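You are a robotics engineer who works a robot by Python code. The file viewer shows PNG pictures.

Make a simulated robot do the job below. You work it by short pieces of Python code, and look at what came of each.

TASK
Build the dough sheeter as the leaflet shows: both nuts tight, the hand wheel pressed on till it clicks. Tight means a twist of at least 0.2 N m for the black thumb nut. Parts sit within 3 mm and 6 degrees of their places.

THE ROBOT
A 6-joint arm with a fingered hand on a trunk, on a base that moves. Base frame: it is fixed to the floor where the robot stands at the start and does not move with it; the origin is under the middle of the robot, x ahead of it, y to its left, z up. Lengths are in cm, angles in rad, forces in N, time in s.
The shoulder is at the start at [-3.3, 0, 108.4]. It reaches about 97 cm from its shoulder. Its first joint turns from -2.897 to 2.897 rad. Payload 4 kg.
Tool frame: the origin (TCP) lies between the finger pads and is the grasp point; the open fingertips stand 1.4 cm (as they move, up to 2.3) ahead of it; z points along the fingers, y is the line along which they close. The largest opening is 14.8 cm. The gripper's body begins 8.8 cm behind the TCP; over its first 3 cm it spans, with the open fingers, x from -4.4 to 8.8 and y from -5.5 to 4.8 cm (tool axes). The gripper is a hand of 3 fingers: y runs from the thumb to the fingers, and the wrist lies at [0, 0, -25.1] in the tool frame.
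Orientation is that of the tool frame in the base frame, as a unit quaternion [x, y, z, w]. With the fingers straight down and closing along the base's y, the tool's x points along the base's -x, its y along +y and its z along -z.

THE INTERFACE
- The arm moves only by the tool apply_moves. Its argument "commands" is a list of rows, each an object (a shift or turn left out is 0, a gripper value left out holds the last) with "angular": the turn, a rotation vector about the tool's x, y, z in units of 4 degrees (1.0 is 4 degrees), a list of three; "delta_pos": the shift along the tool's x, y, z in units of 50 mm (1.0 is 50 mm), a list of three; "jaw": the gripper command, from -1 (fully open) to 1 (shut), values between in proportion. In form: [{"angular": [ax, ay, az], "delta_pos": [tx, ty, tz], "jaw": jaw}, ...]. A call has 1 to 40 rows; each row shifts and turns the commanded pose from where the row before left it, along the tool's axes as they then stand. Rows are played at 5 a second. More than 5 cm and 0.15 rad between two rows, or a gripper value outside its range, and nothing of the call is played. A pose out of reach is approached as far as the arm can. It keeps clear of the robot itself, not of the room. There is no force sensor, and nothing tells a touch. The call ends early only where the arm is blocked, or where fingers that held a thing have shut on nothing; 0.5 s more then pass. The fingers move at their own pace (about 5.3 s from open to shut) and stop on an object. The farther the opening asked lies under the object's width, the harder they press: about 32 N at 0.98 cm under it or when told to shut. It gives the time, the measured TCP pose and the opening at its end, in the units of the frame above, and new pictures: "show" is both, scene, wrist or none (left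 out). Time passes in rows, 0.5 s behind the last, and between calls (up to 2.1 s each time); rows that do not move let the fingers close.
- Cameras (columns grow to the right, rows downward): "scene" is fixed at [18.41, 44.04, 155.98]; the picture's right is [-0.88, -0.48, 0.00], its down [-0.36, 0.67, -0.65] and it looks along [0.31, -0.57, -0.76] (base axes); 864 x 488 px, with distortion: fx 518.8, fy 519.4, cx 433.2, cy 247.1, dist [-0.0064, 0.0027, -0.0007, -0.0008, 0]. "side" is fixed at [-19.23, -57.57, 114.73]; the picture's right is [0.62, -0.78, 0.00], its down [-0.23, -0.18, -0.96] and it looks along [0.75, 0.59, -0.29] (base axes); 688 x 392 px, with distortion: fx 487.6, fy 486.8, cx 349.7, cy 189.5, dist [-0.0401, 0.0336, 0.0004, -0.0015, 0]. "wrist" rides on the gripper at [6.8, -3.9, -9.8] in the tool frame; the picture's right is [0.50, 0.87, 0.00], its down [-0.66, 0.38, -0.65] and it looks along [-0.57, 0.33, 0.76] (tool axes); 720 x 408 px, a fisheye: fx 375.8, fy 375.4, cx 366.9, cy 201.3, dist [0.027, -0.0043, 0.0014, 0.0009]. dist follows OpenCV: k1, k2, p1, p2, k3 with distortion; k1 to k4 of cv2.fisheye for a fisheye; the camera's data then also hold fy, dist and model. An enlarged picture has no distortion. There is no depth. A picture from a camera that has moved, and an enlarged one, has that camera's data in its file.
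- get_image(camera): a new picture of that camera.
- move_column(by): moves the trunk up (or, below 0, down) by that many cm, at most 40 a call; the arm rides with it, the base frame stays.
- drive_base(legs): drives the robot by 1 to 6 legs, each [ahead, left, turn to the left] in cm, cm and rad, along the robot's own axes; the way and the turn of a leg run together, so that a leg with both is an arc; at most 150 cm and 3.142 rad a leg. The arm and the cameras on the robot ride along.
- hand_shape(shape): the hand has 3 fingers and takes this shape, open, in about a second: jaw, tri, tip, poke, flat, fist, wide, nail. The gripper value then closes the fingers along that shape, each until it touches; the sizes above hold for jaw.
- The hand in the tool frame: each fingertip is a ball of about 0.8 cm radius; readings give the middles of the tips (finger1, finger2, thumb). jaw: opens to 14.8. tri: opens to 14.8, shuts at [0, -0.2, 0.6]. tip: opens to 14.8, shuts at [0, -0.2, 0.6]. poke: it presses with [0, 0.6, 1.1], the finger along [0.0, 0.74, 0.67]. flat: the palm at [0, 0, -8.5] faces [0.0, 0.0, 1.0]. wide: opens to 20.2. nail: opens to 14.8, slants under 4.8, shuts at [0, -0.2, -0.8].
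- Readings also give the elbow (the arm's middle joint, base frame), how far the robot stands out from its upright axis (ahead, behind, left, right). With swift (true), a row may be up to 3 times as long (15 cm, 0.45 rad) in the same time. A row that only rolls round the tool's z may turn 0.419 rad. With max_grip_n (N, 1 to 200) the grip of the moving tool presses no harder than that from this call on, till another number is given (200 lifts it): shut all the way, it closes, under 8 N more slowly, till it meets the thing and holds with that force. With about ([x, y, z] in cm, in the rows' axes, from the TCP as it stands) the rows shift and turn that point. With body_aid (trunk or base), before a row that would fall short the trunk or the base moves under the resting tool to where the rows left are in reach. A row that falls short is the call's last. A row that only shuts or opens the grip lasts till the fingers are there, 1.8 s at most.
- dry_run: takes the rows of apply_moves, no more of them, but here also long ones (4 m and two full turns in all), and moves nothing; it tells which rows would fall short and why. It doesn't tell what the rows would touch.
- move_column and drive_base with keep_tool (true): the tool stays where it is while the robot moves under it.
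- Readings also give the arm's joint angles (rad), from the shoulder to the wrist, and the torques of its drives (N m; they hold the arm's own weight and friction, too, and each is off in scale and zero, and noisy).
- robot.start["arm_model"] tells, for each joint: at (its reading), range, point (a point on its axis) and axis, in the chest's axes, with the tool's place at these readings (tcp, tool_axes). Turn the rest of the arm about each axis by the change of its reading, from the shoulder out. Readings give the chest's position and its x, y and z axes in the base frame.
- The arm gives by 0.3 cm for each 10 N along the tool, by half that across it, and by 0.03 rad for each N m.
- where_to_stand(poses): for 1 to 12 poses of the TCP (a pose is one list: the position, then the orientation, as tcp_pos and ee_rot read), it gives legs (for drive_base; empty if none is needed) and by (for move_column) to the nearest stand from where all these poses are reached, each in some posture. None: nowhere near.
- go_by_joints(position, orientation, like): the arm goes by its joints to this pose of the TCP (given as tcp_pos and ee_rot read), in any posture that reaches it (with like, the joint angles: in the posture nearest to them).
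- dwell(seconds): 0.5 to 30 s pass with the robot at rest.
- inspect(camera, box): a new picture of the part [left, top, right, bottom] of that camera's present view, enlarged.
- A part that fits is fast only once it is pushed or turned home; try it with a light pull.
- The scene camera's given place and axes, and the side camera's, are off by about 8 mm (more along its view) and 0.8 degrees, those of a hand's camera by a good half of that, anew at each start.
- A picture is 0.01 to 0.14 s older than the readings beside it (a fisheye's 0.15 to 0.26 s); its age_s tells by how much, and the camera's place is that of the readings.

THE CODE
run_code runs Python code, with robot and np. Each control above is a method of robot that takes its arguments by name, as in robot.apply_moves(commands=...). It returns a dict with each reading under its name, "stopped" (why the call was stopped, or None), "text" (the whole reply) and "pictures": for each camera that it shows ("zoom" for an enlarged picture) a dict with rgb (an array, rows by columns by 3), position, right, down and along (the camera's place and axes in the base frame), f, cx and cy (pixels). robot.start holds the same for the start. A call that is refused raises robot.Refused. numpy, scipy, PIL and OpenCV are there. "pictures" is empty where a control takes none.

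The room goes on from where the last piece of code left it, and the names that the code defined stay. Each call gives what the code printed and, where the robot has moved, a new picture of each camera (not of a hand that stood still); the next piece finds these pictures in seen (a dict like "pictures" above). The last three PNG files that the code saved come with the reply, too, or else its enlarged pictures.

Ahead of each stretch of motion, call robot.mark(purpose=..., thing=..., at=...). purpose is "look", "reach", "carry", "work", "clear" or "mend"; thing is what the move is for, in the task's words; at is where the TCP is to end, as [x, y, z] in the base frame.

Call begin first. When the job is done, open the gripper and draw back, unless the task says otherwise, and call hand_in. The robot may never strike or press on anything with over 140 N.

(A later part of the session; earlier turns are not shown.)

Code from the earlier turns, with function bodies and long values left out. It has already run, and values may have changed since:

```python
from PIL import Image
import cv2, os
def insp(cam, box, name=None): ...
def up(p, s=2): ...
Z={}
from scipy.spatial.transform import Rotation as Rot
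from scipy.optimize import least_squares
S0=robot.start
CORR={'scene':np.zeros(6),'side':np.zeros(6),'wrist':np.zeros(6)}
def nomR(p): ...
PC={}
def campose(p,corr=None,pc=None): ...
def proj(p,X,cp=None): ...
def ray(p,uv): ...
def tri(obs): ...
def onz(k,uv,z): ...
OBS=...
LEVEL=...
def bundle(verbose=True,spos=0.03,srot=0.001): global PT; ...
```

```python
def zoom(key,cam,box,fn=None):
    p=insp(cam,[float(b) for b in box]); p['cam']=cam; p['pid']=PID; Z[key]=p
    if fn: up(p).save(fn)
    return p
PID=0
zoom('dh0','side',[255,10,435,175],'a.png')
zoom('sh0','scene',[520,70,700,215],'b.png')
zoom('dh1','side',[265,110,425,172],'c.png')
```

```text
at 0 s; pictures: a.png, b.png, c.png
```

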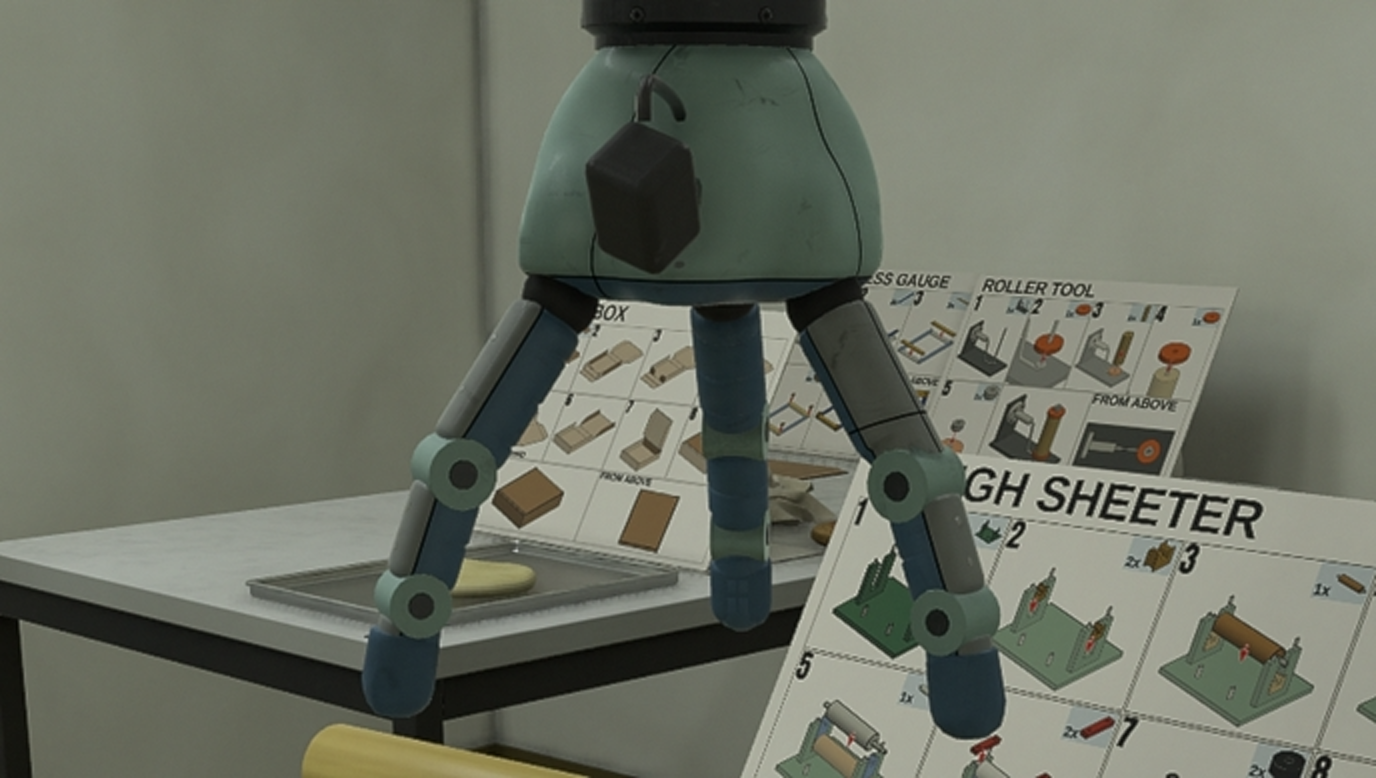

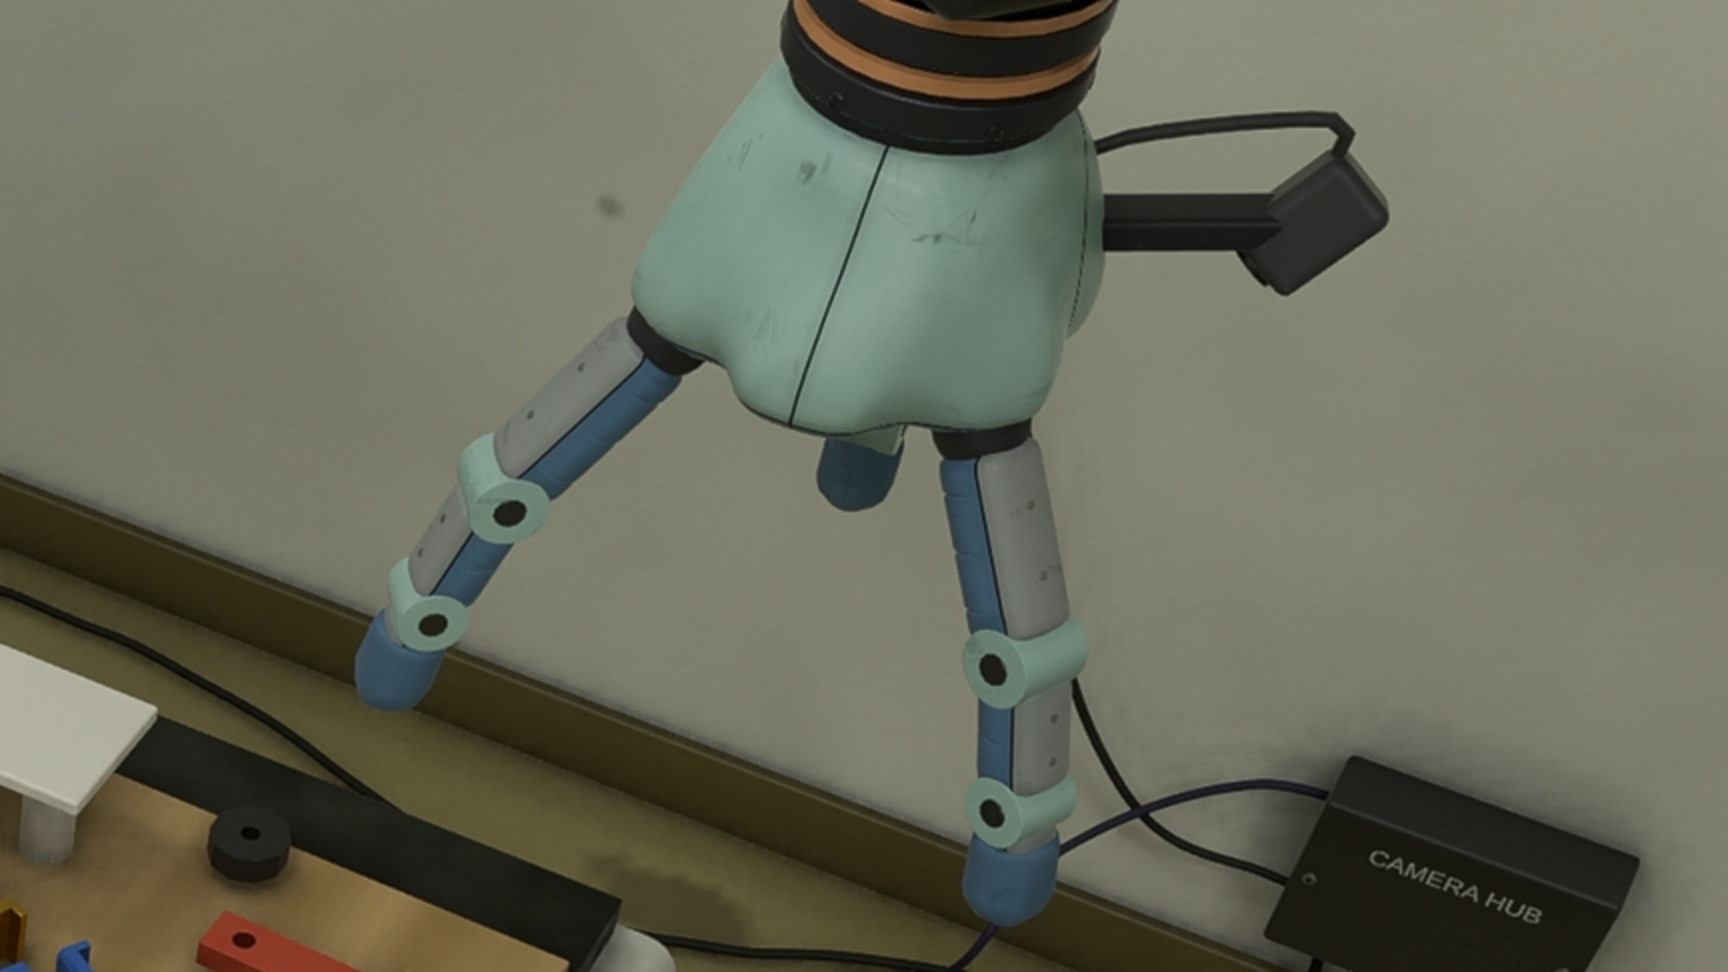

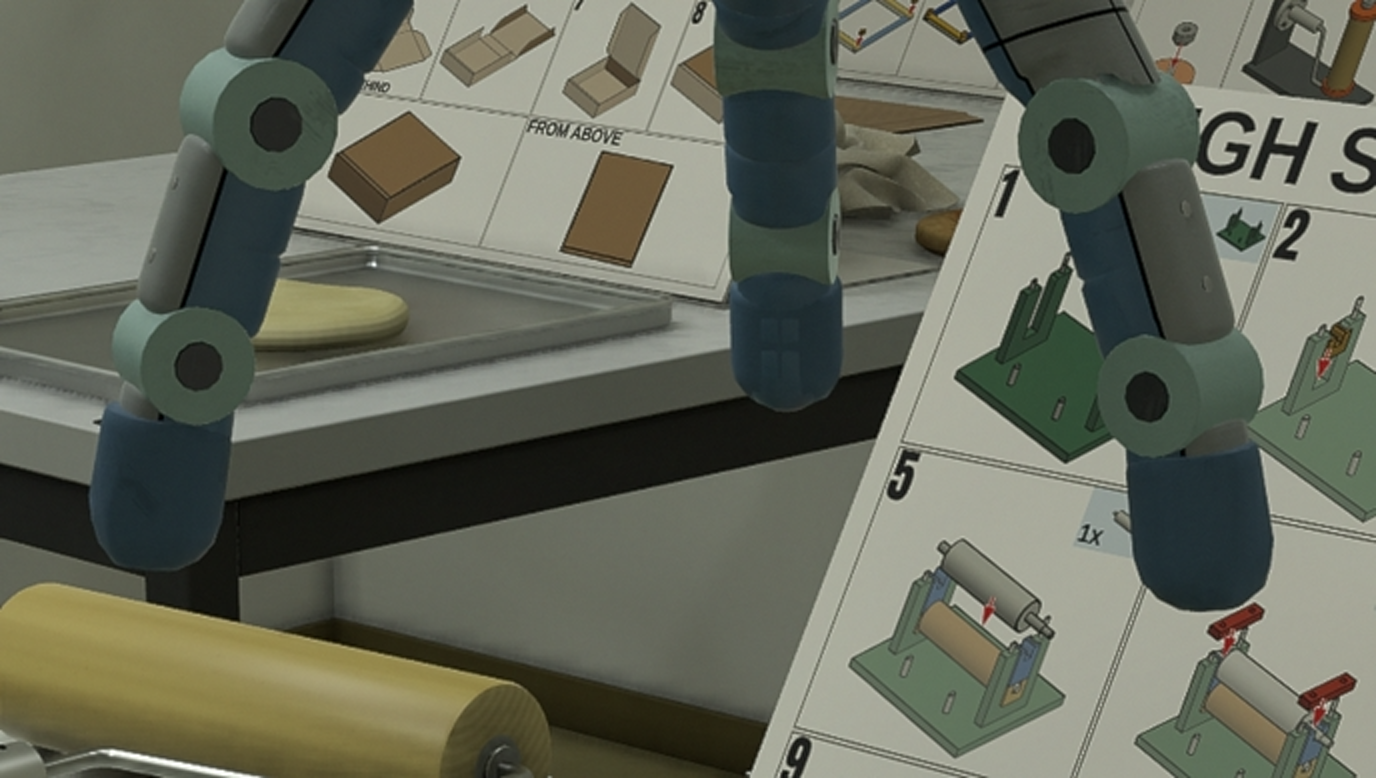

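```python
from scipy.ndimage import map_coordinates, gaussian_filter
def box(x0,x1,y0,y1,z0,z1):
    return (np.array([[1,0,0],[-1,0,0],[0,1,0],[0,-1,0],[0,0,1],[0,0,-1.]]),np.array([max(x0,x1),-min(x0,x1),max(y0,y1),-min(y0,y1),max(z0,z1),-min(z0,z1)]))
def prism(a,b,r,n=24,ph=0):
    a=np.array(a,float);b=np.array(b,float);w=(b-a)/np.linalg.norm(b-a)
    u=np.array([1.,0,0]) if abs(w[0])<.9 else np.array([0,1.,0]); u=u-w*(u@w);u/=np.linalg.norm(u);v=np.cross(w,u)
    t=ph+(np.arange(n)+.5)*2*np.pi/n; N=np.outer(np.cos(t),u)+np.outer(np.sin(t),v)
    return (np.vstack([N,w,-w]),np.r_[N@a+r*np.cos(np.pi/n),w@b,-w@a])
def hidden(P,c,solids,eps=0.012):
    D=c-P; h=np.zeros(len(P),bool)
    for N,d in solids:
        num=(d-eps)[None]-P@N.T; den=D@N.T
        with np.errstate(all='ignore'): t=num/den
        lo=np.where(den<0,t,-np.inf).max(1); hi=np.where(den>0,t,np.inf).min(1)
        h|=(np.maximum(lo,0)<np.minimum(hi,1))&~((den==0)&(num<0)).any(1)
    return h
def seg(a,b,n=6):
    a=np.array(a,float);b=np.array(b,float);t=(0.12+0.76*(np.arange(n)+.5)/n)[:,None]
    return np.hstack([a+(b-a)*t,np.tile((b-a)/np.linalg.norm(b-a),(n,1))])
def circ(c,r,ax=2,n=20):
    t=(np.arange(n)+.3)*2*np.pi/n; u=np.eye(3)[(ax+1)%3];v=np.eye(3)[(ax+2)%3]
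    return np.hstack([np.array(c,float)+r*(np.outer(np.cos(t),u)+np.outer(np.sin(t),v)),-np.outer(np.sin(t),u)+np.outer(np.cos(t),v)])
def sil(a,b,r,c,n=8):
    a=np.array(a,float);b=np.array(b,float);w=(b-a)/np.linalg.norm(b-a);q=c-a;q=q-w*(q@w);D=np.linalg.norm(q);q/=D;s=np.cross(w,q)
    co=r/D;si=np.sqrt(1-co*co)
    return np.vstack([seg(a+r*(co*q+g*si*s),b+r*(co*q+g*si*s),n) for g in(1,-1)])
def m_block(d,c):
    L,T,H,tf,W,nw,nd=[d[k] for k in 'L T H tf W nw nd'.split()];ch=.2;E=[];S=[]
    for sy in(1,-1):
        y=sy*T/2; yi=sy*(T/2-tf)
        E+=[seg([-L/2,y,0],[L/2,y,0],10),seg([-nw/2,y,H-nd],[nw/2,y,H-nd],4)]
        for sx in(1,-1):
            E+=[seg([sx*L/2,y,0],[sx*L/2,y,H],10),seg([sx*L/2,yi,0.3],[sx*L/2,yi,H],8),seg([sx*L/2,y,H],[sx*(nw/2+ch),y,H],4),
                seg([sx*nw/2,y,H-ch],[sx*nw/2,y,H-nd],4),seg([sx*L/2,y,H],[sx*L/2,yi,H],1),seg([sx*L/2,yi,H],[sx*W/2,yi,H],2)]
            S+=[box(sx*nw/2,sx*L/2,y,yi,0,H)]
    for sx in(1,-1):
        E+=[seg([sx*W/2,-T/2+tf,H],[sx*W/2,T/2-tf,H],6)]
        S+=[box(sx*nw/2,sx*W/2,-T/2,T/2,0,H)]
    S+=[box(-W/2,W/2,-T/2,T/2,0,H-nd)]
    return np.vstack(E),S
def boxedges(L,W,z0,z1,n=(12,5,2)):
    E=[]
    for s in(1,-1):
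        for z in(z0,z1): E+=[seg([-L/2,s*W/2,z],[L/2,s*W/2,z],n[0]),seg([s*L/2,-W/2,z],[s*L/2,W/2,z],n[1])]
        for t in(1,-1): E+=[seg([s*L/2,t*W/2,z0],[s*L/2,t*W/2,z1],n[2])]
    return E
def m_bar(d,c):
    L,W,H,s,r=[d[k] for k in 'L W H s r'.split()]
    return np.vstack(boxedges(L,W,0,H)+[circ([g*s/2,0,H],r) for g in(1,-1)]),[box(-L/2,L/2,-W/2,W/2,0,H)]
def m_poly(d,c):
    n=int(d['n']);R,H,h0,r=d['R'],d['H'],d['h0'],d['r'];t=np.arange(n+1)*2*np.pi/n;V=np.c_[R*np.cos(t),R*np.sin(t)];E=[]
    for i in range(n):
        for z in(h0,H): E.append(seg([*V[i],z],[*V[i+1],z],4))
    E.append(circ([0,0,H],r))
    if d.get('hub'): E.append(circ([0,0,0],d['rh']))
    return np.vstack(E),[prism([0,0,h0],[0,0,H],R,n),prism([0,0,0],[0,0,h0],d['rh'])]
def m_roll(d,c):  # axis along y
    R,L,r,a,b=[d[k] for k in 'R L r a b'.split()]
    E=[sil([0,-L/2,0],[0,L/2,0],R,c,24),sil([0,L/2,0],[0,L/2+a,0],r,c,6),sil([0,-L/2,0],[0,-L/2-b,0],r,c,6),
       circ([0,L/2-.04,0],R-.04,1,36),circ([0,-L/2+.04,0],R-.04,1,36),circ([0,L/2+a-.03,0],r-.03,1,14)]
    S=[prism([0,-L/2+.05,0],[0,L/2-.05,0],R-.05,36),prism([0,-L/2-b+.04,0],[0,L/2+a-.04,0],r-.04)]
    if 'e' in d:
        E+=[sil([0,-L/2-b,0],[0,-L/2-b-d['e']+.15,0],d['r2'],c,6),circ([0,-L/2-b-d['e'],0],d['r2']-.12,1,14)]; S+=[prism([0,-L/2-b-d['e']+.1,0],[0,0,0],d['r2']-.03)]
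    else: E+=[circ([0,-L/2-b+.03,0],r-.03,1,14)]
    return np.vstack(E),S
def m_table(d,c): # long axis x
    L,W,H,t,s,r,o=[d[k] for k in 'L W H t s r o'.split()]
    E=boxedges(L,W,H-t,H,(20,10,1));S=[box(-L/2,L/2,-W/2,W/2,H-t,H)]
    for g in(1,-1):
        E+=[sil([g*s/2,o,0],[g*s/2,o,H-t],r,c,10),circ([g*s/2,o,0],r)];S+=[prism([g*s/2,o,0],[g*s/2,o,H-t],r)]
    return np.vstack(E),S
def m_base(d,c): # origin mid between slots at plate top; x away from robot
    D,t,Wo,Ws,H,h0=[d[k] for k in 'D t Wo Ws H h0'.split()];E=[];S=[]
    for g in(1,-1):
        for sy in(1,-1):
            y=g*D/2+sy*t/2
            E+=[seg([-Wo/2,y,0],[Wo/2,y,0],10),seg([-Ws/2,y,h0],[Ws/2,y,h0],4)]
            for sx in(1,-1): E+=[seg([sx*Wo/2,y,0],[sx*Wo/2,y,H],10),seg([sx*Ws/2,y,h0],[sx*Ws/2,y,H-.3],10),seg([sx*(Ws/2+.3),y,H],[sx*Wo/2,y,H],5)]
        for sx in(1,-1):
            E+=[seg([sx*Wo/2,g*D/2-t/2,z],[sx*Wo/2,g*D/2+t/2,z],4) for z in(0,H)]
            S+=[box(sx*Ws/2,sx*Wo/2,g*D/2-t/2,g*D/2+t/2,0,H)]
            hh=d['hs'] if sx>0 else d['hp']; a=[sx*d['s']/2,g*D/2,H]; b=[sx*d['s']/2,g*D/2,H+hh-.15]
            E+=[sil(a,b,d['rs'],c,6 if sx>0 else 3)];S+=[prism(a,b,d['rs'])]
        S+=[box(-Wo/2,Wo/2,g*D/2-t/2,g*D/2+t/2,0,h0)]
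        a=[d['xt'],g*d['st']/2,0];b=[d['xt'],g*d['st']/2,2.0];E+=[sil(a,b,d['rt'],c,6)];S+=[prism(a,b,d['rt'])]
        E+=[seg([d['x0'],g*d['Y']/2,0],[d['x1'],g*d['Y']/2,0],16)]
    E+=[seg([x,-d['Y']/2,0],[x,d['Y']/2,0],16) for x in(d['x0'],d['x1'])]
    return np.vstack(E),S
def Rz(a): return Rot.from_euler('z',a,degrees=True).as_matrix()
class Obj:
    def __init__(s,m,d,p,yaw=0): s.m=m;s.d=d;s.p=np.array(p,float);s.R=Rz(yaw)
    def eul(s): return Rot.from_matrix(s.R).as_euler('ZYX',degrees=True)
    def __repr__(s): return f'p {s.p} yaw,pitch,roll {s.eul()}'
    def w(s,x): return np.asarray(x,float)@s.R.T+s.p
def fingersolids(p):
    if 'tips' not in p: return []
    P,R=p['tool'];S=[]
    for t in p['tips']:
        t=np.array(t,float);u=np.r_[t[:2],0];u/=np.linalg.norm(u)
        S+=[prism(P+R@(t+[0,0,.85]),P+R@(t+[0,0,-3]),1.02,12),prism(P+R@(t+[0,0,-2]),P+R@(t+[0,0,-5]+u*1.8),1.15,12)]
    return S
def samples(o,p,others=()):
    pos,_=campose(p);c=(pos-o.p)@o.R;E,S=o.m(o.d,c);vis=~hidden(E[:,:3],c,S);W=o.w(E[:,:3])
    for q in others:
        if q is o: continue
        cq=(pos-q.p)@q.R; vis&=~hidden((W-q.p)@q.R,cq,q.m(q.d,cq)[1])
    vis&=~hidden(W,pos,fingersolids(p))
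    uv=proj(p,W);h,w=p['rgb'].shape[:2]
    vis&=(uv[:,0]>8)&(uv[:,0]<2*w-8)&(uv[:,1]>8)&(uv[:,1]<2*h-8)&((W-pos)@campose(p)[1][:,2]>1)
    tg=proj(p,o.w(E[:,:3]+.01*E[:,3:]))-uv;tg/=np.linalg.norm(tg,axis=1)[:,None]+1e-12
    return vis,uv,tg
def findedges(p,uv,tg,rng):
    if '_g' not in p: p['_g']=gaussian_filter(np.sqrt(p['rgb'].astype(np.float32)+4)*16,(.7,.7,0))
    n=np.c_[-tg[:,1],tg[:,0]];s=np.arange(-rng-1,rng+1.01,.5);pr=0
    for k in(-4,-2,0,2,4):
        q=(uv[:,None]+n[:,None]*s[None,:,None]+k*tg[:,None]+.5)/2-.5
        pr=pr+np.stack([map_coordinates(p['_g'][...,c],[q[...,1],q[...,0]],order=1,mode='nearest') for c in range(3)],-1)/5
    g=np.linalg.norm(pr[:,4:]-pr[:,:-4],axis=-1);s=s[2:-2]
    pk=np.zeros_like(g,bool);pk[:,1:-1]=(g[:,1:-1]>=g[:,2:])&(g[:,1:-1]>=g[:,:-2])
    sc=g*pk*np.exp(-.5*(s/rng)**2);i=sc.argmax(1);st=(g*pk)[np.arange(len(i)),i]
    return uv+n*s[i][:,None],n,np.clip((st-2.0)/8,0,1)
def fit(o,keys,dof='xyzw',dims=(),rngs=(14,8,5,4),others=None,verbose=True,prior=None):
    others=list(OB.values()) if others is None else others
    ix=['xyzuvw'.index(c) for c in dof]
    for rng in rngs:
        M=[]
        for k in keys:
            p=Z[k];vis,uv,tg=samples(o,p,others)
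            if vis.sum()==0: continue
            q,n,w=findedges(p,uv[vis],tg[vis],rng);M.append((p,campose(p),vis,q,n,w))
        def st(x):
            e=np.zeros(6);e[ix]=x[:len(ix)];d=dict(o.d)
            for j,k in enumerate(dims): d[k]+=x[len(ix)+j]
            return o.p+e[:3],Rot.from_rotvec(e[3:]).as_matrix()@o.R,d
        def res(x):
            P,R,d=st(x);r=[]
            for p,cp,vis,q,n,w in M:
                E,_=o.m(d,(cp[0]-P)@R);r.append(((proj(p,E[vis,:3]@R.T+P,cp)-q)*n).sum(1)*w)
            return np.concatenate(r+[x*2])
        s=least_squares(res,np.zeros(len(ix)+len(dims)),loss='cauchy',f_scale=max(1.,rng/5),x_scale=0.05,max_nfev=25)
        o.p,o.R,d=st(s.x);o.d.update(d)
    if verbose: print(o,{k:round(float(o.d[k]),3) for k in dims},'n',len(s.fun),'med',round(float(np.median(abs(s.fun[s.fun!=0]))),2))
def overlay(k,objs,fn=None,crop=False,others=None,pad=60):
    p=Z[k];im=np.array(up(p));A=[]
    for o in objs:
        vis,uv,tg=samples(o,p,list(OB.values()) if others is None else others);A.append(uv)
        for a,t in zip(uv[vis],tg[vis]): cv2.line(im,tuple(((a-2*t)*16).astype(int).tolist()),tuple(((a+2*t)*16).astype(int).tolist()),(255,0,255),1,cv2.LINE_AA,4)
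    if crop:
        A=np.vstack(A);a=np.maximum(A.min(0)-pad,0).astype(int);b=(A.max(0)+pad).astype(int);im=im[a[1]:b[1],a[0]:b[0]]
    if fn: Image.fromarray(im).save(fn)
    return im
def tile(ims,fn,h=420,cols=3):
    ims=[i for i in ims if i.size]
    ims=[cv2.resize(i,(int(i.shape[1]*h/i.shape[0]),h),interpolation=cv2.INTER_AREA if i.shape[0]>h else cv2.INTER_CUBIC) for i in ims]
    rows=[np.hstack(ims[i:i+cols]) for i in range(0,len(ims),cols)];W=max(r.shape[1] for r in rows)
    Image.fromarray(np.vstack([np.pad(r,((0,0),(0,W-r.shape[1]),(0,0))) for r in rows])).save(fn)
for n,ob in dict(
 y1a=dict(s1=(1114,464),w1=(854,603),d1=(395,402)),y1b=dict(s1=(1108,594),w1=(1065,622),d1=(189,376)),y1c=dict(s1=(1009,584),w1=(1042,731),d1=(224,326)),y1d=dict(s1=(1018,455),w1=(835,712),d1=(427,350)),
 y1bot=dict(s1=(1097,662),d1=(190,523),w1=(1047,546)),
 y2a=dict(s2=(483,553),d2=(649,97),w2=(818,1292)),y2b=dict(s2=(557,519),d2=(712,138),w2=(731,1219)),y2c=dict(s2=(653,606),d2=(571,174),w2=(856,1127)),y2d=dict(s2=(579,644),d2=(508,132),w2=(940,1203)),
 u1a=dict(s1=(963,144),d1=(878,275),w1=(389,800)),u1b=dict(s1=(1037,104),d1=(938,323),w1=(311,711)),u1c=dict(s1=(1136,201),d1=(746,365),w1=(487,599)),u1d=dict(s1=(1063,243),d1=(686,316),w1=(562,694)),
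 u2a=dict(s2=(604,701),d2=(430,127),w2=(1100,1245)),u2b=dict(s2=(751,652),d2=(333,143),w2=(968,1092)),u2c=dict(s2=(796,712),d2=(254,63),w2=(1062,1047)),
 ).items(): print(n,tri(ob))
for n,uv in dict(a=(604,701),b=(751,652),c=(796,712),d=(649,765)).items(): print(n,onz('s2',uv,78.9))
print(tri(dict(s2=(862,280),d3=(1097,525),w2=(236,953))),tri(dict(s2=(733,435),d3=(854,435),w2=(632,1133))),tri(dict(s2=(199,208),d3=(1096,258))),tri(dict(s2=(340,64),d3=(1321,325))))
print('wood',tri(dict(s3=(846,864),w3=(1345,880))),tri(dict(d3=(661,420),w3=(376,445))))
print('steel',tri(dict(s3=(567,723),w3=(1168,1073))),tri(dict(d3=(866,354),w3=(131,649))))
```

```text
y1a (array([ 35.556, -13.552,  77.535]), np.float64(0.08161651515368264))
y1b (array([ 34.342, -10.668,  77.518]), np.float64(0.038868932418825164))
y1c (array([36.036, -9.933, 77.477]), np.float64(0.0476955348099045))
y1d (array([ 37.246, -12.838,  77.495]), np.float64(0.044383168992381816))
y1bot (array([ 34.326, -10.707,  75.157]), np.float64(0.025262423651810195))
y2a (array([ 51.199, -29.818,  77.48 ]), np.float64(0.04131696082853166))
y2b (array([ 50.349, -31.41 ,  77.512]), np.float64(0.0450081869382633))
y2c (array([ 47.532, -30.018,  77.537]), np.float64(0.02908548003011594))
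y2d (array([ 48.362, -28.423,  77.488]), np.float64(0.02360715413749846))
u1a (array([ 41.09 , -18.306,  78.934]), np.float64(0.030093886335221573))
u1b (array([ 40.229, -19.935,  79.013]), np.float64(0.03732734474308758))
u1c (array([ 37.417, -18.536,  79.034]), np.float64(0.03131504333759416))
u1d (array([ 38.249, -16.901,  78.963]), np.float64(0.01089021968726181))
u2a (array([ 47.423, -26.67 ,  77.751]), np.float64(0.8503571382866307))
u2b (array([ 44.314, -27.871,  79.25 ]), np.float64(0.9781144520903425))
u2c (array([ 42.766, -26.627,  80.233]), np.float64(0.7295632018444865))
a [ 46.76  -25.986  78.9  ]
b [ 44.865 -28.539  78.9  ]
c [ 43.442 -27.494  78.9  ]
d [ 45.285 -24.879  78.9  ]
(array([ 46.93 , -38.052,  80.106]), np.float64(0.03181533882327487)) (array([ 47.244, -32.576,  80.205]), np.float64(0.04627092222216061)) (array([ 59.6  , -33.437,  80.207]), np.float64(0.011131163038661082)) (array([ 59.179, -38.841,  80.225]), np.float64(0.0005313961479622997))
wood (array([52.454, -8.11 , 77.029]), np.float64(0.034366095789231756)) (array([ 51.387, -26.306,  76.921]), np.float64(0.012267403720791723))
steel (array([58.941, -8.509, 76.976]), np.float64(0.03046189952648014)) (array([ 57.692, -28.717,  76.949]), np.float64(0.015136270725545868))
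at 0 s; pictures: none, as the robot has not moved
```

```python
zt=75.11
dY=dict(L=3.2,T=1.9,H=2.45,tf=.25,W=2.0,nw=1.05,nd=1.1)
dU=dict(L=3.2,T=1.9,H=3.9,tf=.25,W=2.0,nw=1.05,nd=1.1)
dB=dict(L=6.8,W=1.6,H=1.0,s=4.77,r=.36)
dN=dict(n=10,R=1.35,H=1.5,h0=.45,r=.3,rh=.8)
dW=dict(n=14,R=2.7,H=1.7,h0=.5,r=.4,rh=1.0)
OB={
'y1':Obj(m_block,dY,[35.795,-11.75,zt],112.7),'y2':Obj(m_block,dY,[49.36,-29.92,zt],-26.2),
'u1':Obj(m_block,dU,[39.25,-18.42,zt],-26.4),'u2':Obj(m_block,dU,[45.08,-26.70,zt],54),
'b1':Obj(m_bar,dB,[44.59,-18.175,zt],59),'b2':Obj(m_bar,dB,[39.1,-33.42,zt],-5.2),
'n1':Obj(m_poly,dN,[38.29,-23.025,zt],0),'n2':Obj(m_poly,dN,[43.106,-37.81,zt],0),
'wh':Obj(m_poly,dW,[43.73,-9.06,zt],0),
'wood':Obj(m_roll,dict(R=1.8,L=13.7,r=.5,a=2.25,b=2.25),[51.92,-17.21,76.95],-3.36),
'steel':Obj(m_roll,dict(R=1.8,L=13.7,r=.5,a=2.2,b=2.9,e=1.5,r2=.4),[58.38,-17.55,76.95],-3.5),
'tab':Obj(m_table,dict(L=12.4,W=5.5,H=5.1,t=.4,s=7.95,r=.85,o=0),[53.24,-35.73,zt],-3.8),
'base':Obj(m_base,dict(D=15.89,t=1.2,Wo=6.76,Ws=2.2,H=8.3,h0=2.0,hs=2.25,hp=1.05,s=4.77,rs=.3,xt=-5.17,st=7.95,rt=.4,x0=-8.37,x1=8.37,Y=19.7),[47.42,14.266,75.47],1.58)}
for n,k,uv in(('n1','w1',(92,425)),('n2','w2',(474,720)),('wh','w1',(829,1195))):
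    v=onz(k,uv,zt+OB[n].d['H'])-OB[n].p; OB[n].R=Rz(np.degrees(np.arctan2(v[1],v[0]))); print(n,np.hypot(v[0],v[1]))
K0=['s1','s2','s3','d1','d2','d3','w1','w2','w3'];KB=['sb','db','wb']
import time;t0=time.time()
for n,o in OB.items():
    print(n,end=' ');fit(o,KB if n=='base' else K0,dims=[k for k in o.d if k not in('n','rh')])
print(time.time()-t0)
overlay('w1',OB.values(),'a.png');overlay('d3',OB.values(),'b.png');overlay('db',[OB['base']],'c.png');
```

```text
n1 1.3338975139295002
n2 1.3346753033698342
wh 2.7748693344821986
y1 p [ 35.786 -11.766  75.127] yaw,pitch,roll [112.481   0.      0.   ] {'L': 3.144, 'T': 1.845, 'H': 2.347, 'tf': 0.272, 'W': 2.169, 'nw': 1.098, 'nd': 1.194} n 367 med 0.54
y2 p [ 49.378 -29.924  75.147] yaw,pitch,roll [-25.743   0.      0.   ] {'L': 3.143, 'T': 1.851, 'H': 2.33, 'tf': 0.274, 'W': 2.167, 'nw': 1.099, 'nd': 1.194} n 691 med 0.48
u1 p [ 39.243 -18.425  75.127] yaw,pitch,roll [-26.196   0.      0.   ] {'L': 3.144, 'T': 1.856, 'H': 3.845, 'tf': 0.278, 'W': 2.175, 'nw': 1.107, 'nd': 1.196} n 607 med 0.49
u2 p [ 45.084 -26.668  75.151] yaw,pitch,roll [54.206  0.     0.   ] {'L': 3.131, 'T': 1.874, 'H': 3.822, 'tf': 0.292, 'W': 2.169, 'nw': 1.113, 'nd': 1.207} n 689 med 0.48
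b1 p [ 44.597 -18.174  75.141] yaw,pitch,roll [58.904  0.     0.   ] {'L': 7.119, 'W': 1.759, 'H': 0.95, 's': 4.766, 'r': 0.37} n 575 med 0.5
b2 p [ 39.108 -33.427  75.128] yaw,pitch,roll [-5.263  0.     0.   ] {'L': 7.112, 'W': 1.746, 'H': 0.96, 's': 4.765, 'r': 0.373} n 336 med 0.5
n1 p [ 38.287 -23.027  75.121] yaw,pitch,roll [-60.846   0.      0.   ] {'R': 1.343, 'H': 1.481, 'h0': 0.48, 'r': 0.313} n 356 med 0.48
n2 p [ 43.101 -37.817  75.12 ] yaw,pitch,roll [50.477  0.     0.   ] {'R': 1.342, 'H': 1.485, 'h0': 0.485, 'r': 0.311} n 295 med 0.45
wh p [43.733 -9.064 75.11 ] yaw,pitch,roll [34.322  0.     0.   ] {'R': 2.783, 'H': 1.699, 'h0': 0.501, 'r': 0.412} n 355 med 0.07
wood p [ 51.957 -17.22   76.911] yaw,pitch,roll [-3.69  0.    0.  ] {'R': 1.798, 'L': 13.721, 'r': 0.488, 'a': 2.279, 'b': 2.305} n 784 med 0.44
steel p [ 58.395 -17.644  76.922] yaw,pitch,roll [-3.678  0.     0.   ] {'R': 1.797, 'L': 13.738, 'r': 0.494, 'a': 2.277, 'b': 2.837, 'e': 1.419, 'r2': 0.398} n 540 med 0.35
tab p [ 53.258 -35.72   75.133] yaw,pitch,roll [-3.646  0.     0.   ] {'L': 12.411, 'W': 5.531, 'H': 5.081, 't': 0.456, 's': 7.94, 'r': 0.897, 'o': -0.0} n 491 med 0.46
base p [47.432 14.275 75.482] yaw,pitch,roll [1.623 0.    0.   ] {'D': 15.906, 't': 1.146, 'Wo': 7.132, 'Ws': 2.302, 'H': 8.255, 'h0': 1.896, 'hs': 2.251, 'hp': 1.048, 's': 4.77, 'rs': 0.299, 'xt': -5.162, 'st': 7.956, 'rt': 0.396, 'x0': -8.422, 'x1': 8.419, 'Y': 19.838} n 976 med 0.49
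25.05077815055847
at 0 s; pictures: a.png, b.png, c.png
```

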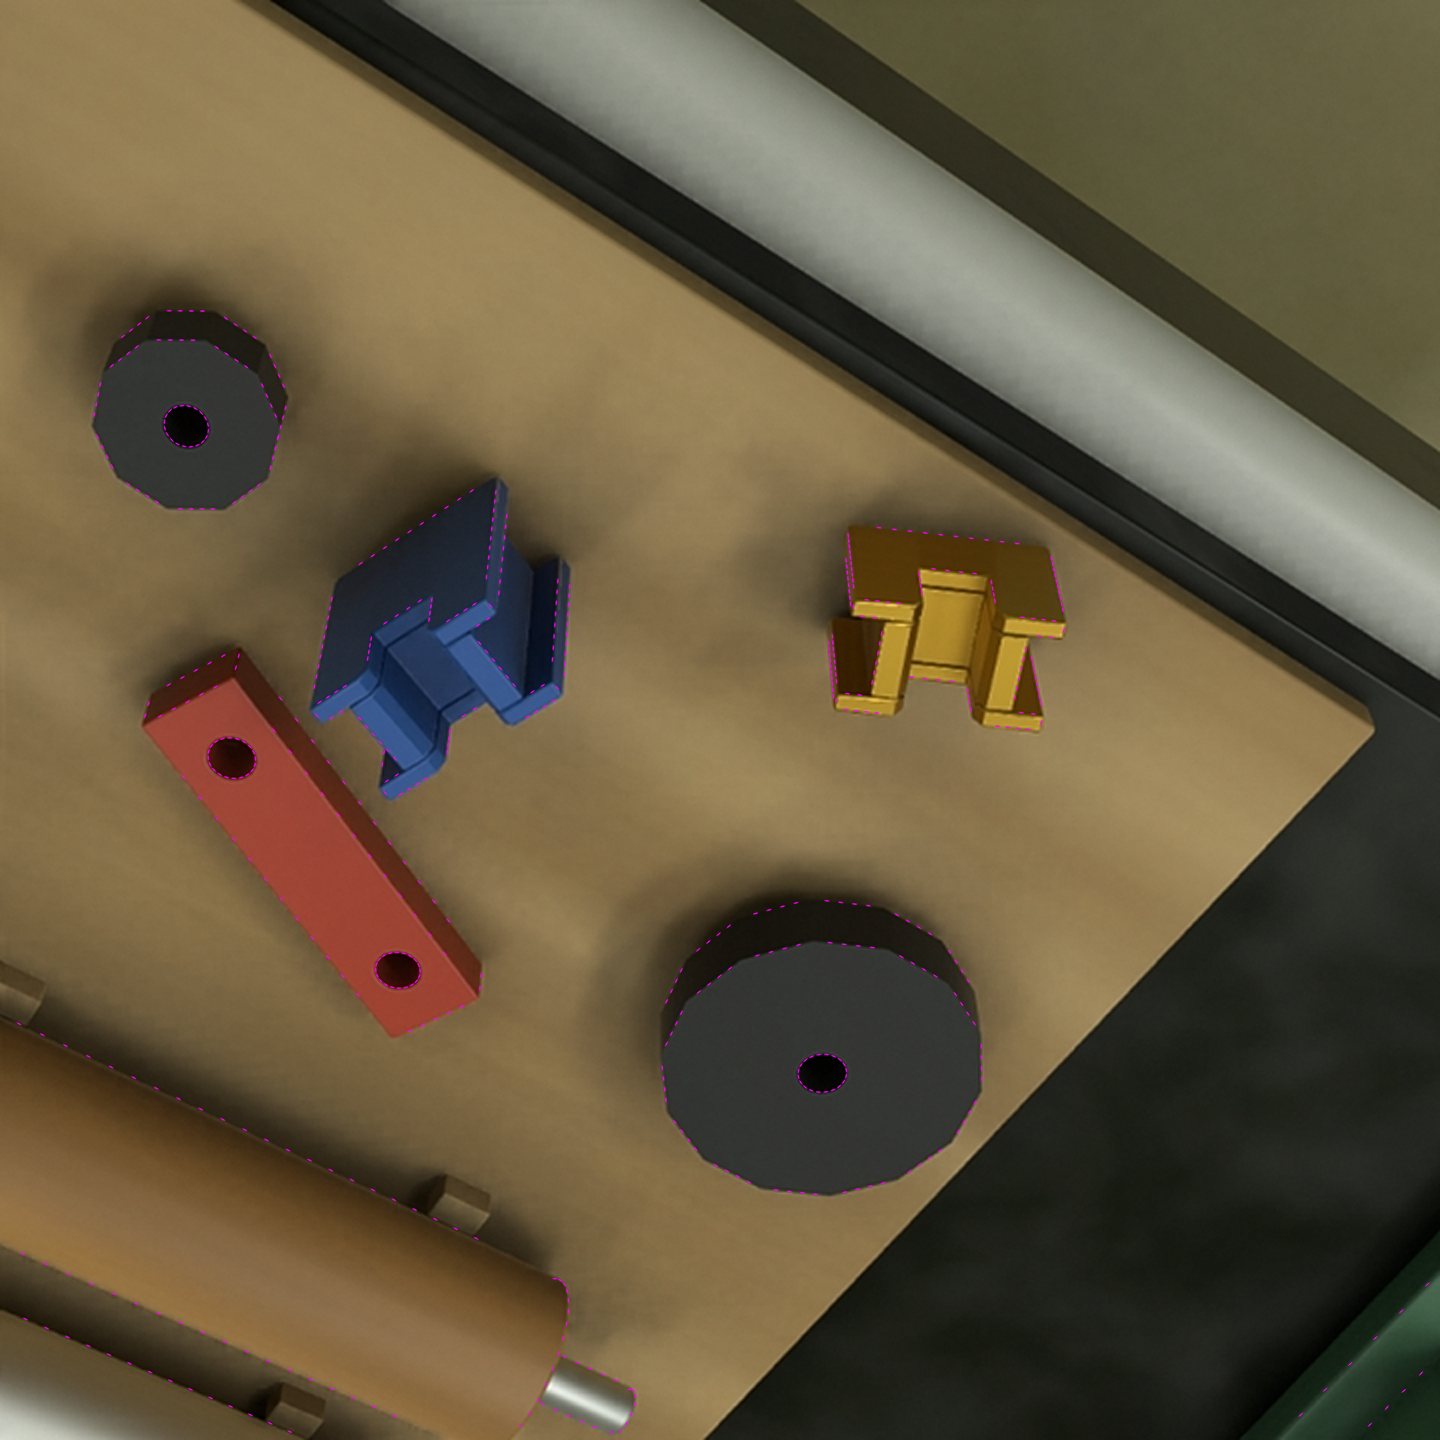

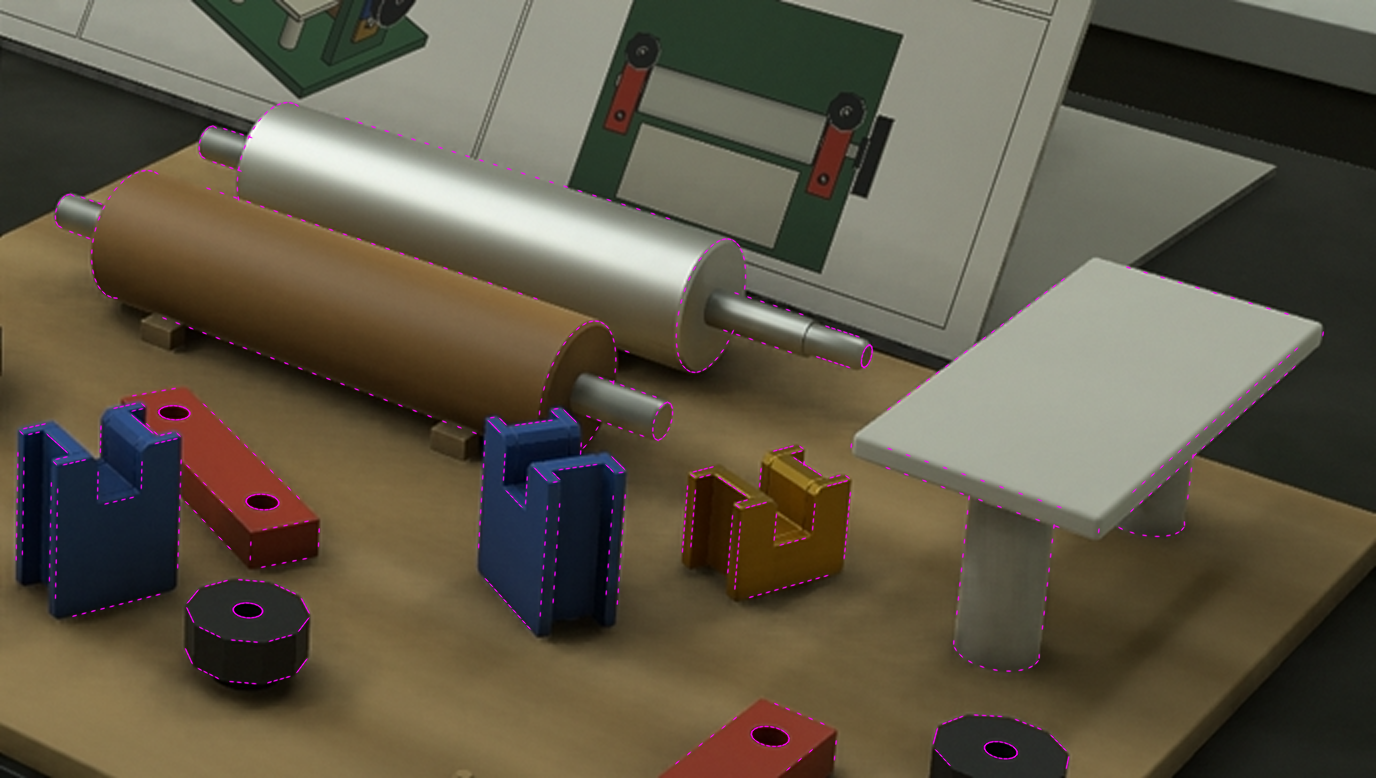

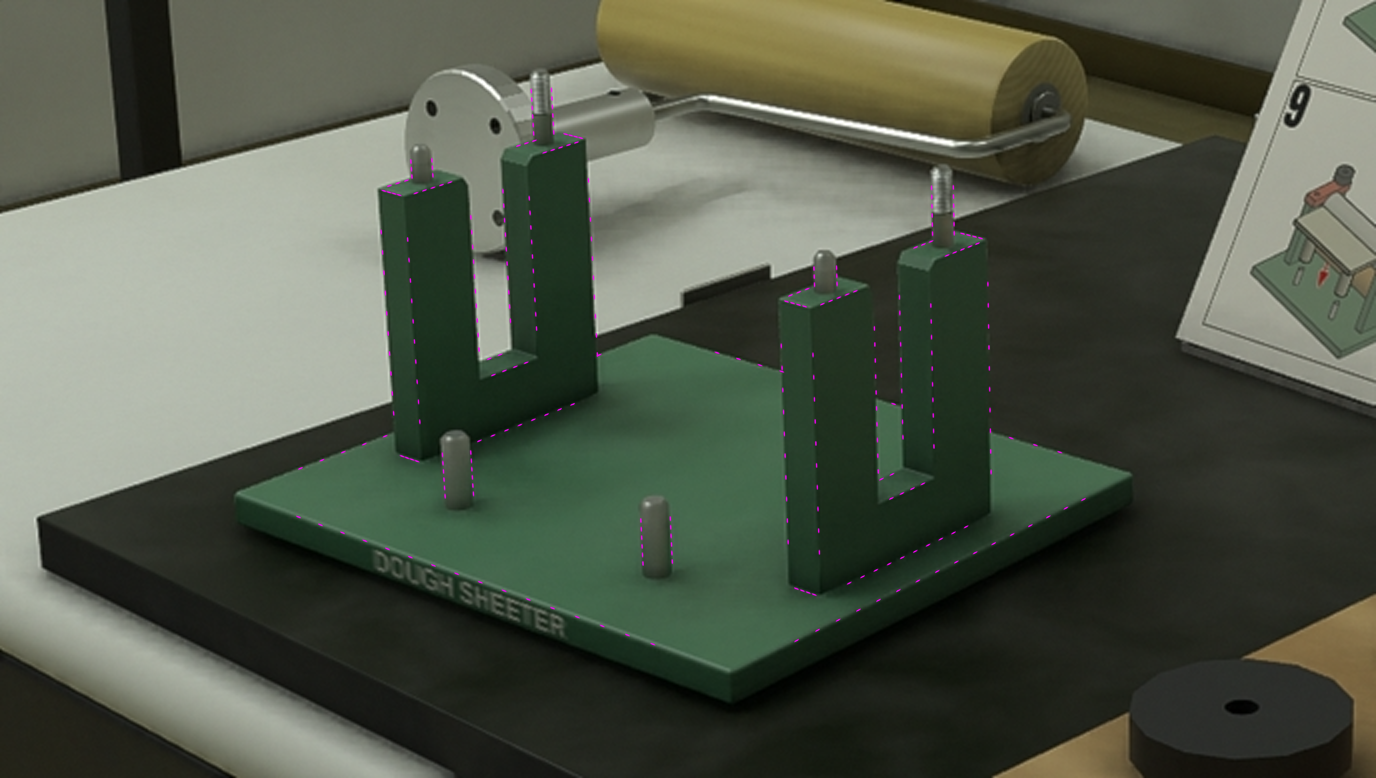

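```python
dW['n']=16; v=onz('w1',(829,1195),zt+1.7)-OB['wh'].p; OB['wh'].R=Rz(np.degrees(np.arctan2(v[1],v[0])))
fit(OB['wh'],K0,dims=['R','H','h0','r'])
ST=S0
RTC=Rot.from_quat(S0['ee_rot']).as_matrix().T@nomR(S0['pictures']['wrist']); PTC=(S0['pictures']['wrist']['position']-S0['tcp_pos'])@Rot.from_quat(S0['ee_rot']).as_matrix()
print(RTC,PTC)
def pose(s=None):
    s=s or ST; return np.array(s['tcp_pos'],float),Rot.from_quat(s['ee_rot']).as_matrix()
def zoom(key,cam,box,fn=None):
    p=insp(cam,[int(round(b)) for b in box]); p['cam']=cam; p['pid']=PID; p['tool']=pose(); p['tips']=ST['fingertips']; Z[key]=p
    if fn: up(p).save(fn)
    return p
zoom('dt1','side',[255,115,335,172]);zoom('dt2','side',[345,115,425,172]);zoom('st1','scene',[520,130,620,190]);zoom('st2','scene',[590,160,680,215])
zoom('wt1','wrist',[60,40,170,150]);zoom('wt2','wrist',[545,35,655,145]);zoom('wt3','wrist',[310,280,410,380])
def tipov(k,off=np.zeros(3),r=.8):
    p=Z[k];im=np.array(up(p));P,R=p['tool'];pos,_=campose(p)
    for t in p['tips']:
        for dz in(0,-1.2):
            c=P+R@(np.array(t)+[0,0,dz])+off;d=c-pos;d/=np.linalg.norm(d);u=np.cross(d,[0,0,1]);u/=np.linalg.norm(u);v=np.cross(d,u)
            for a in np.linspace(0,6.28,40):
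                q=proj(p,c+r*(np.cos(a)*u+np.sin(a)*v))
                if abs(q).max()<5000: cv2.circle(im,(int(q[0]),int(q[1])),3,(255,0,255) if dz==0 else (255,255,0),-1)
    return im
tile([tipov(k) for k in('dt1','dt2','st1','st2')],'a.png',450,2);tile([tipov(k) for k in('wt1','wt2','wt3')],'b.png',600,3)
```

```text
p [43.735 -9.064 75.109] yaw,pitch,roll [34.204  0.     0.   ] {'R': 2.779, 'H': 1.7, 'h0': 0.5, 'r': 0.412} n 404 med 0.52
[[ 0.502 -0.655 -0.566]
 [ 0.865  0.38   0.327]
 [ 0.001 -0.653  0.757]] [ 6.772 -3.944 -9.74 ]
at 0 s; pictures: a.png, b.png
```

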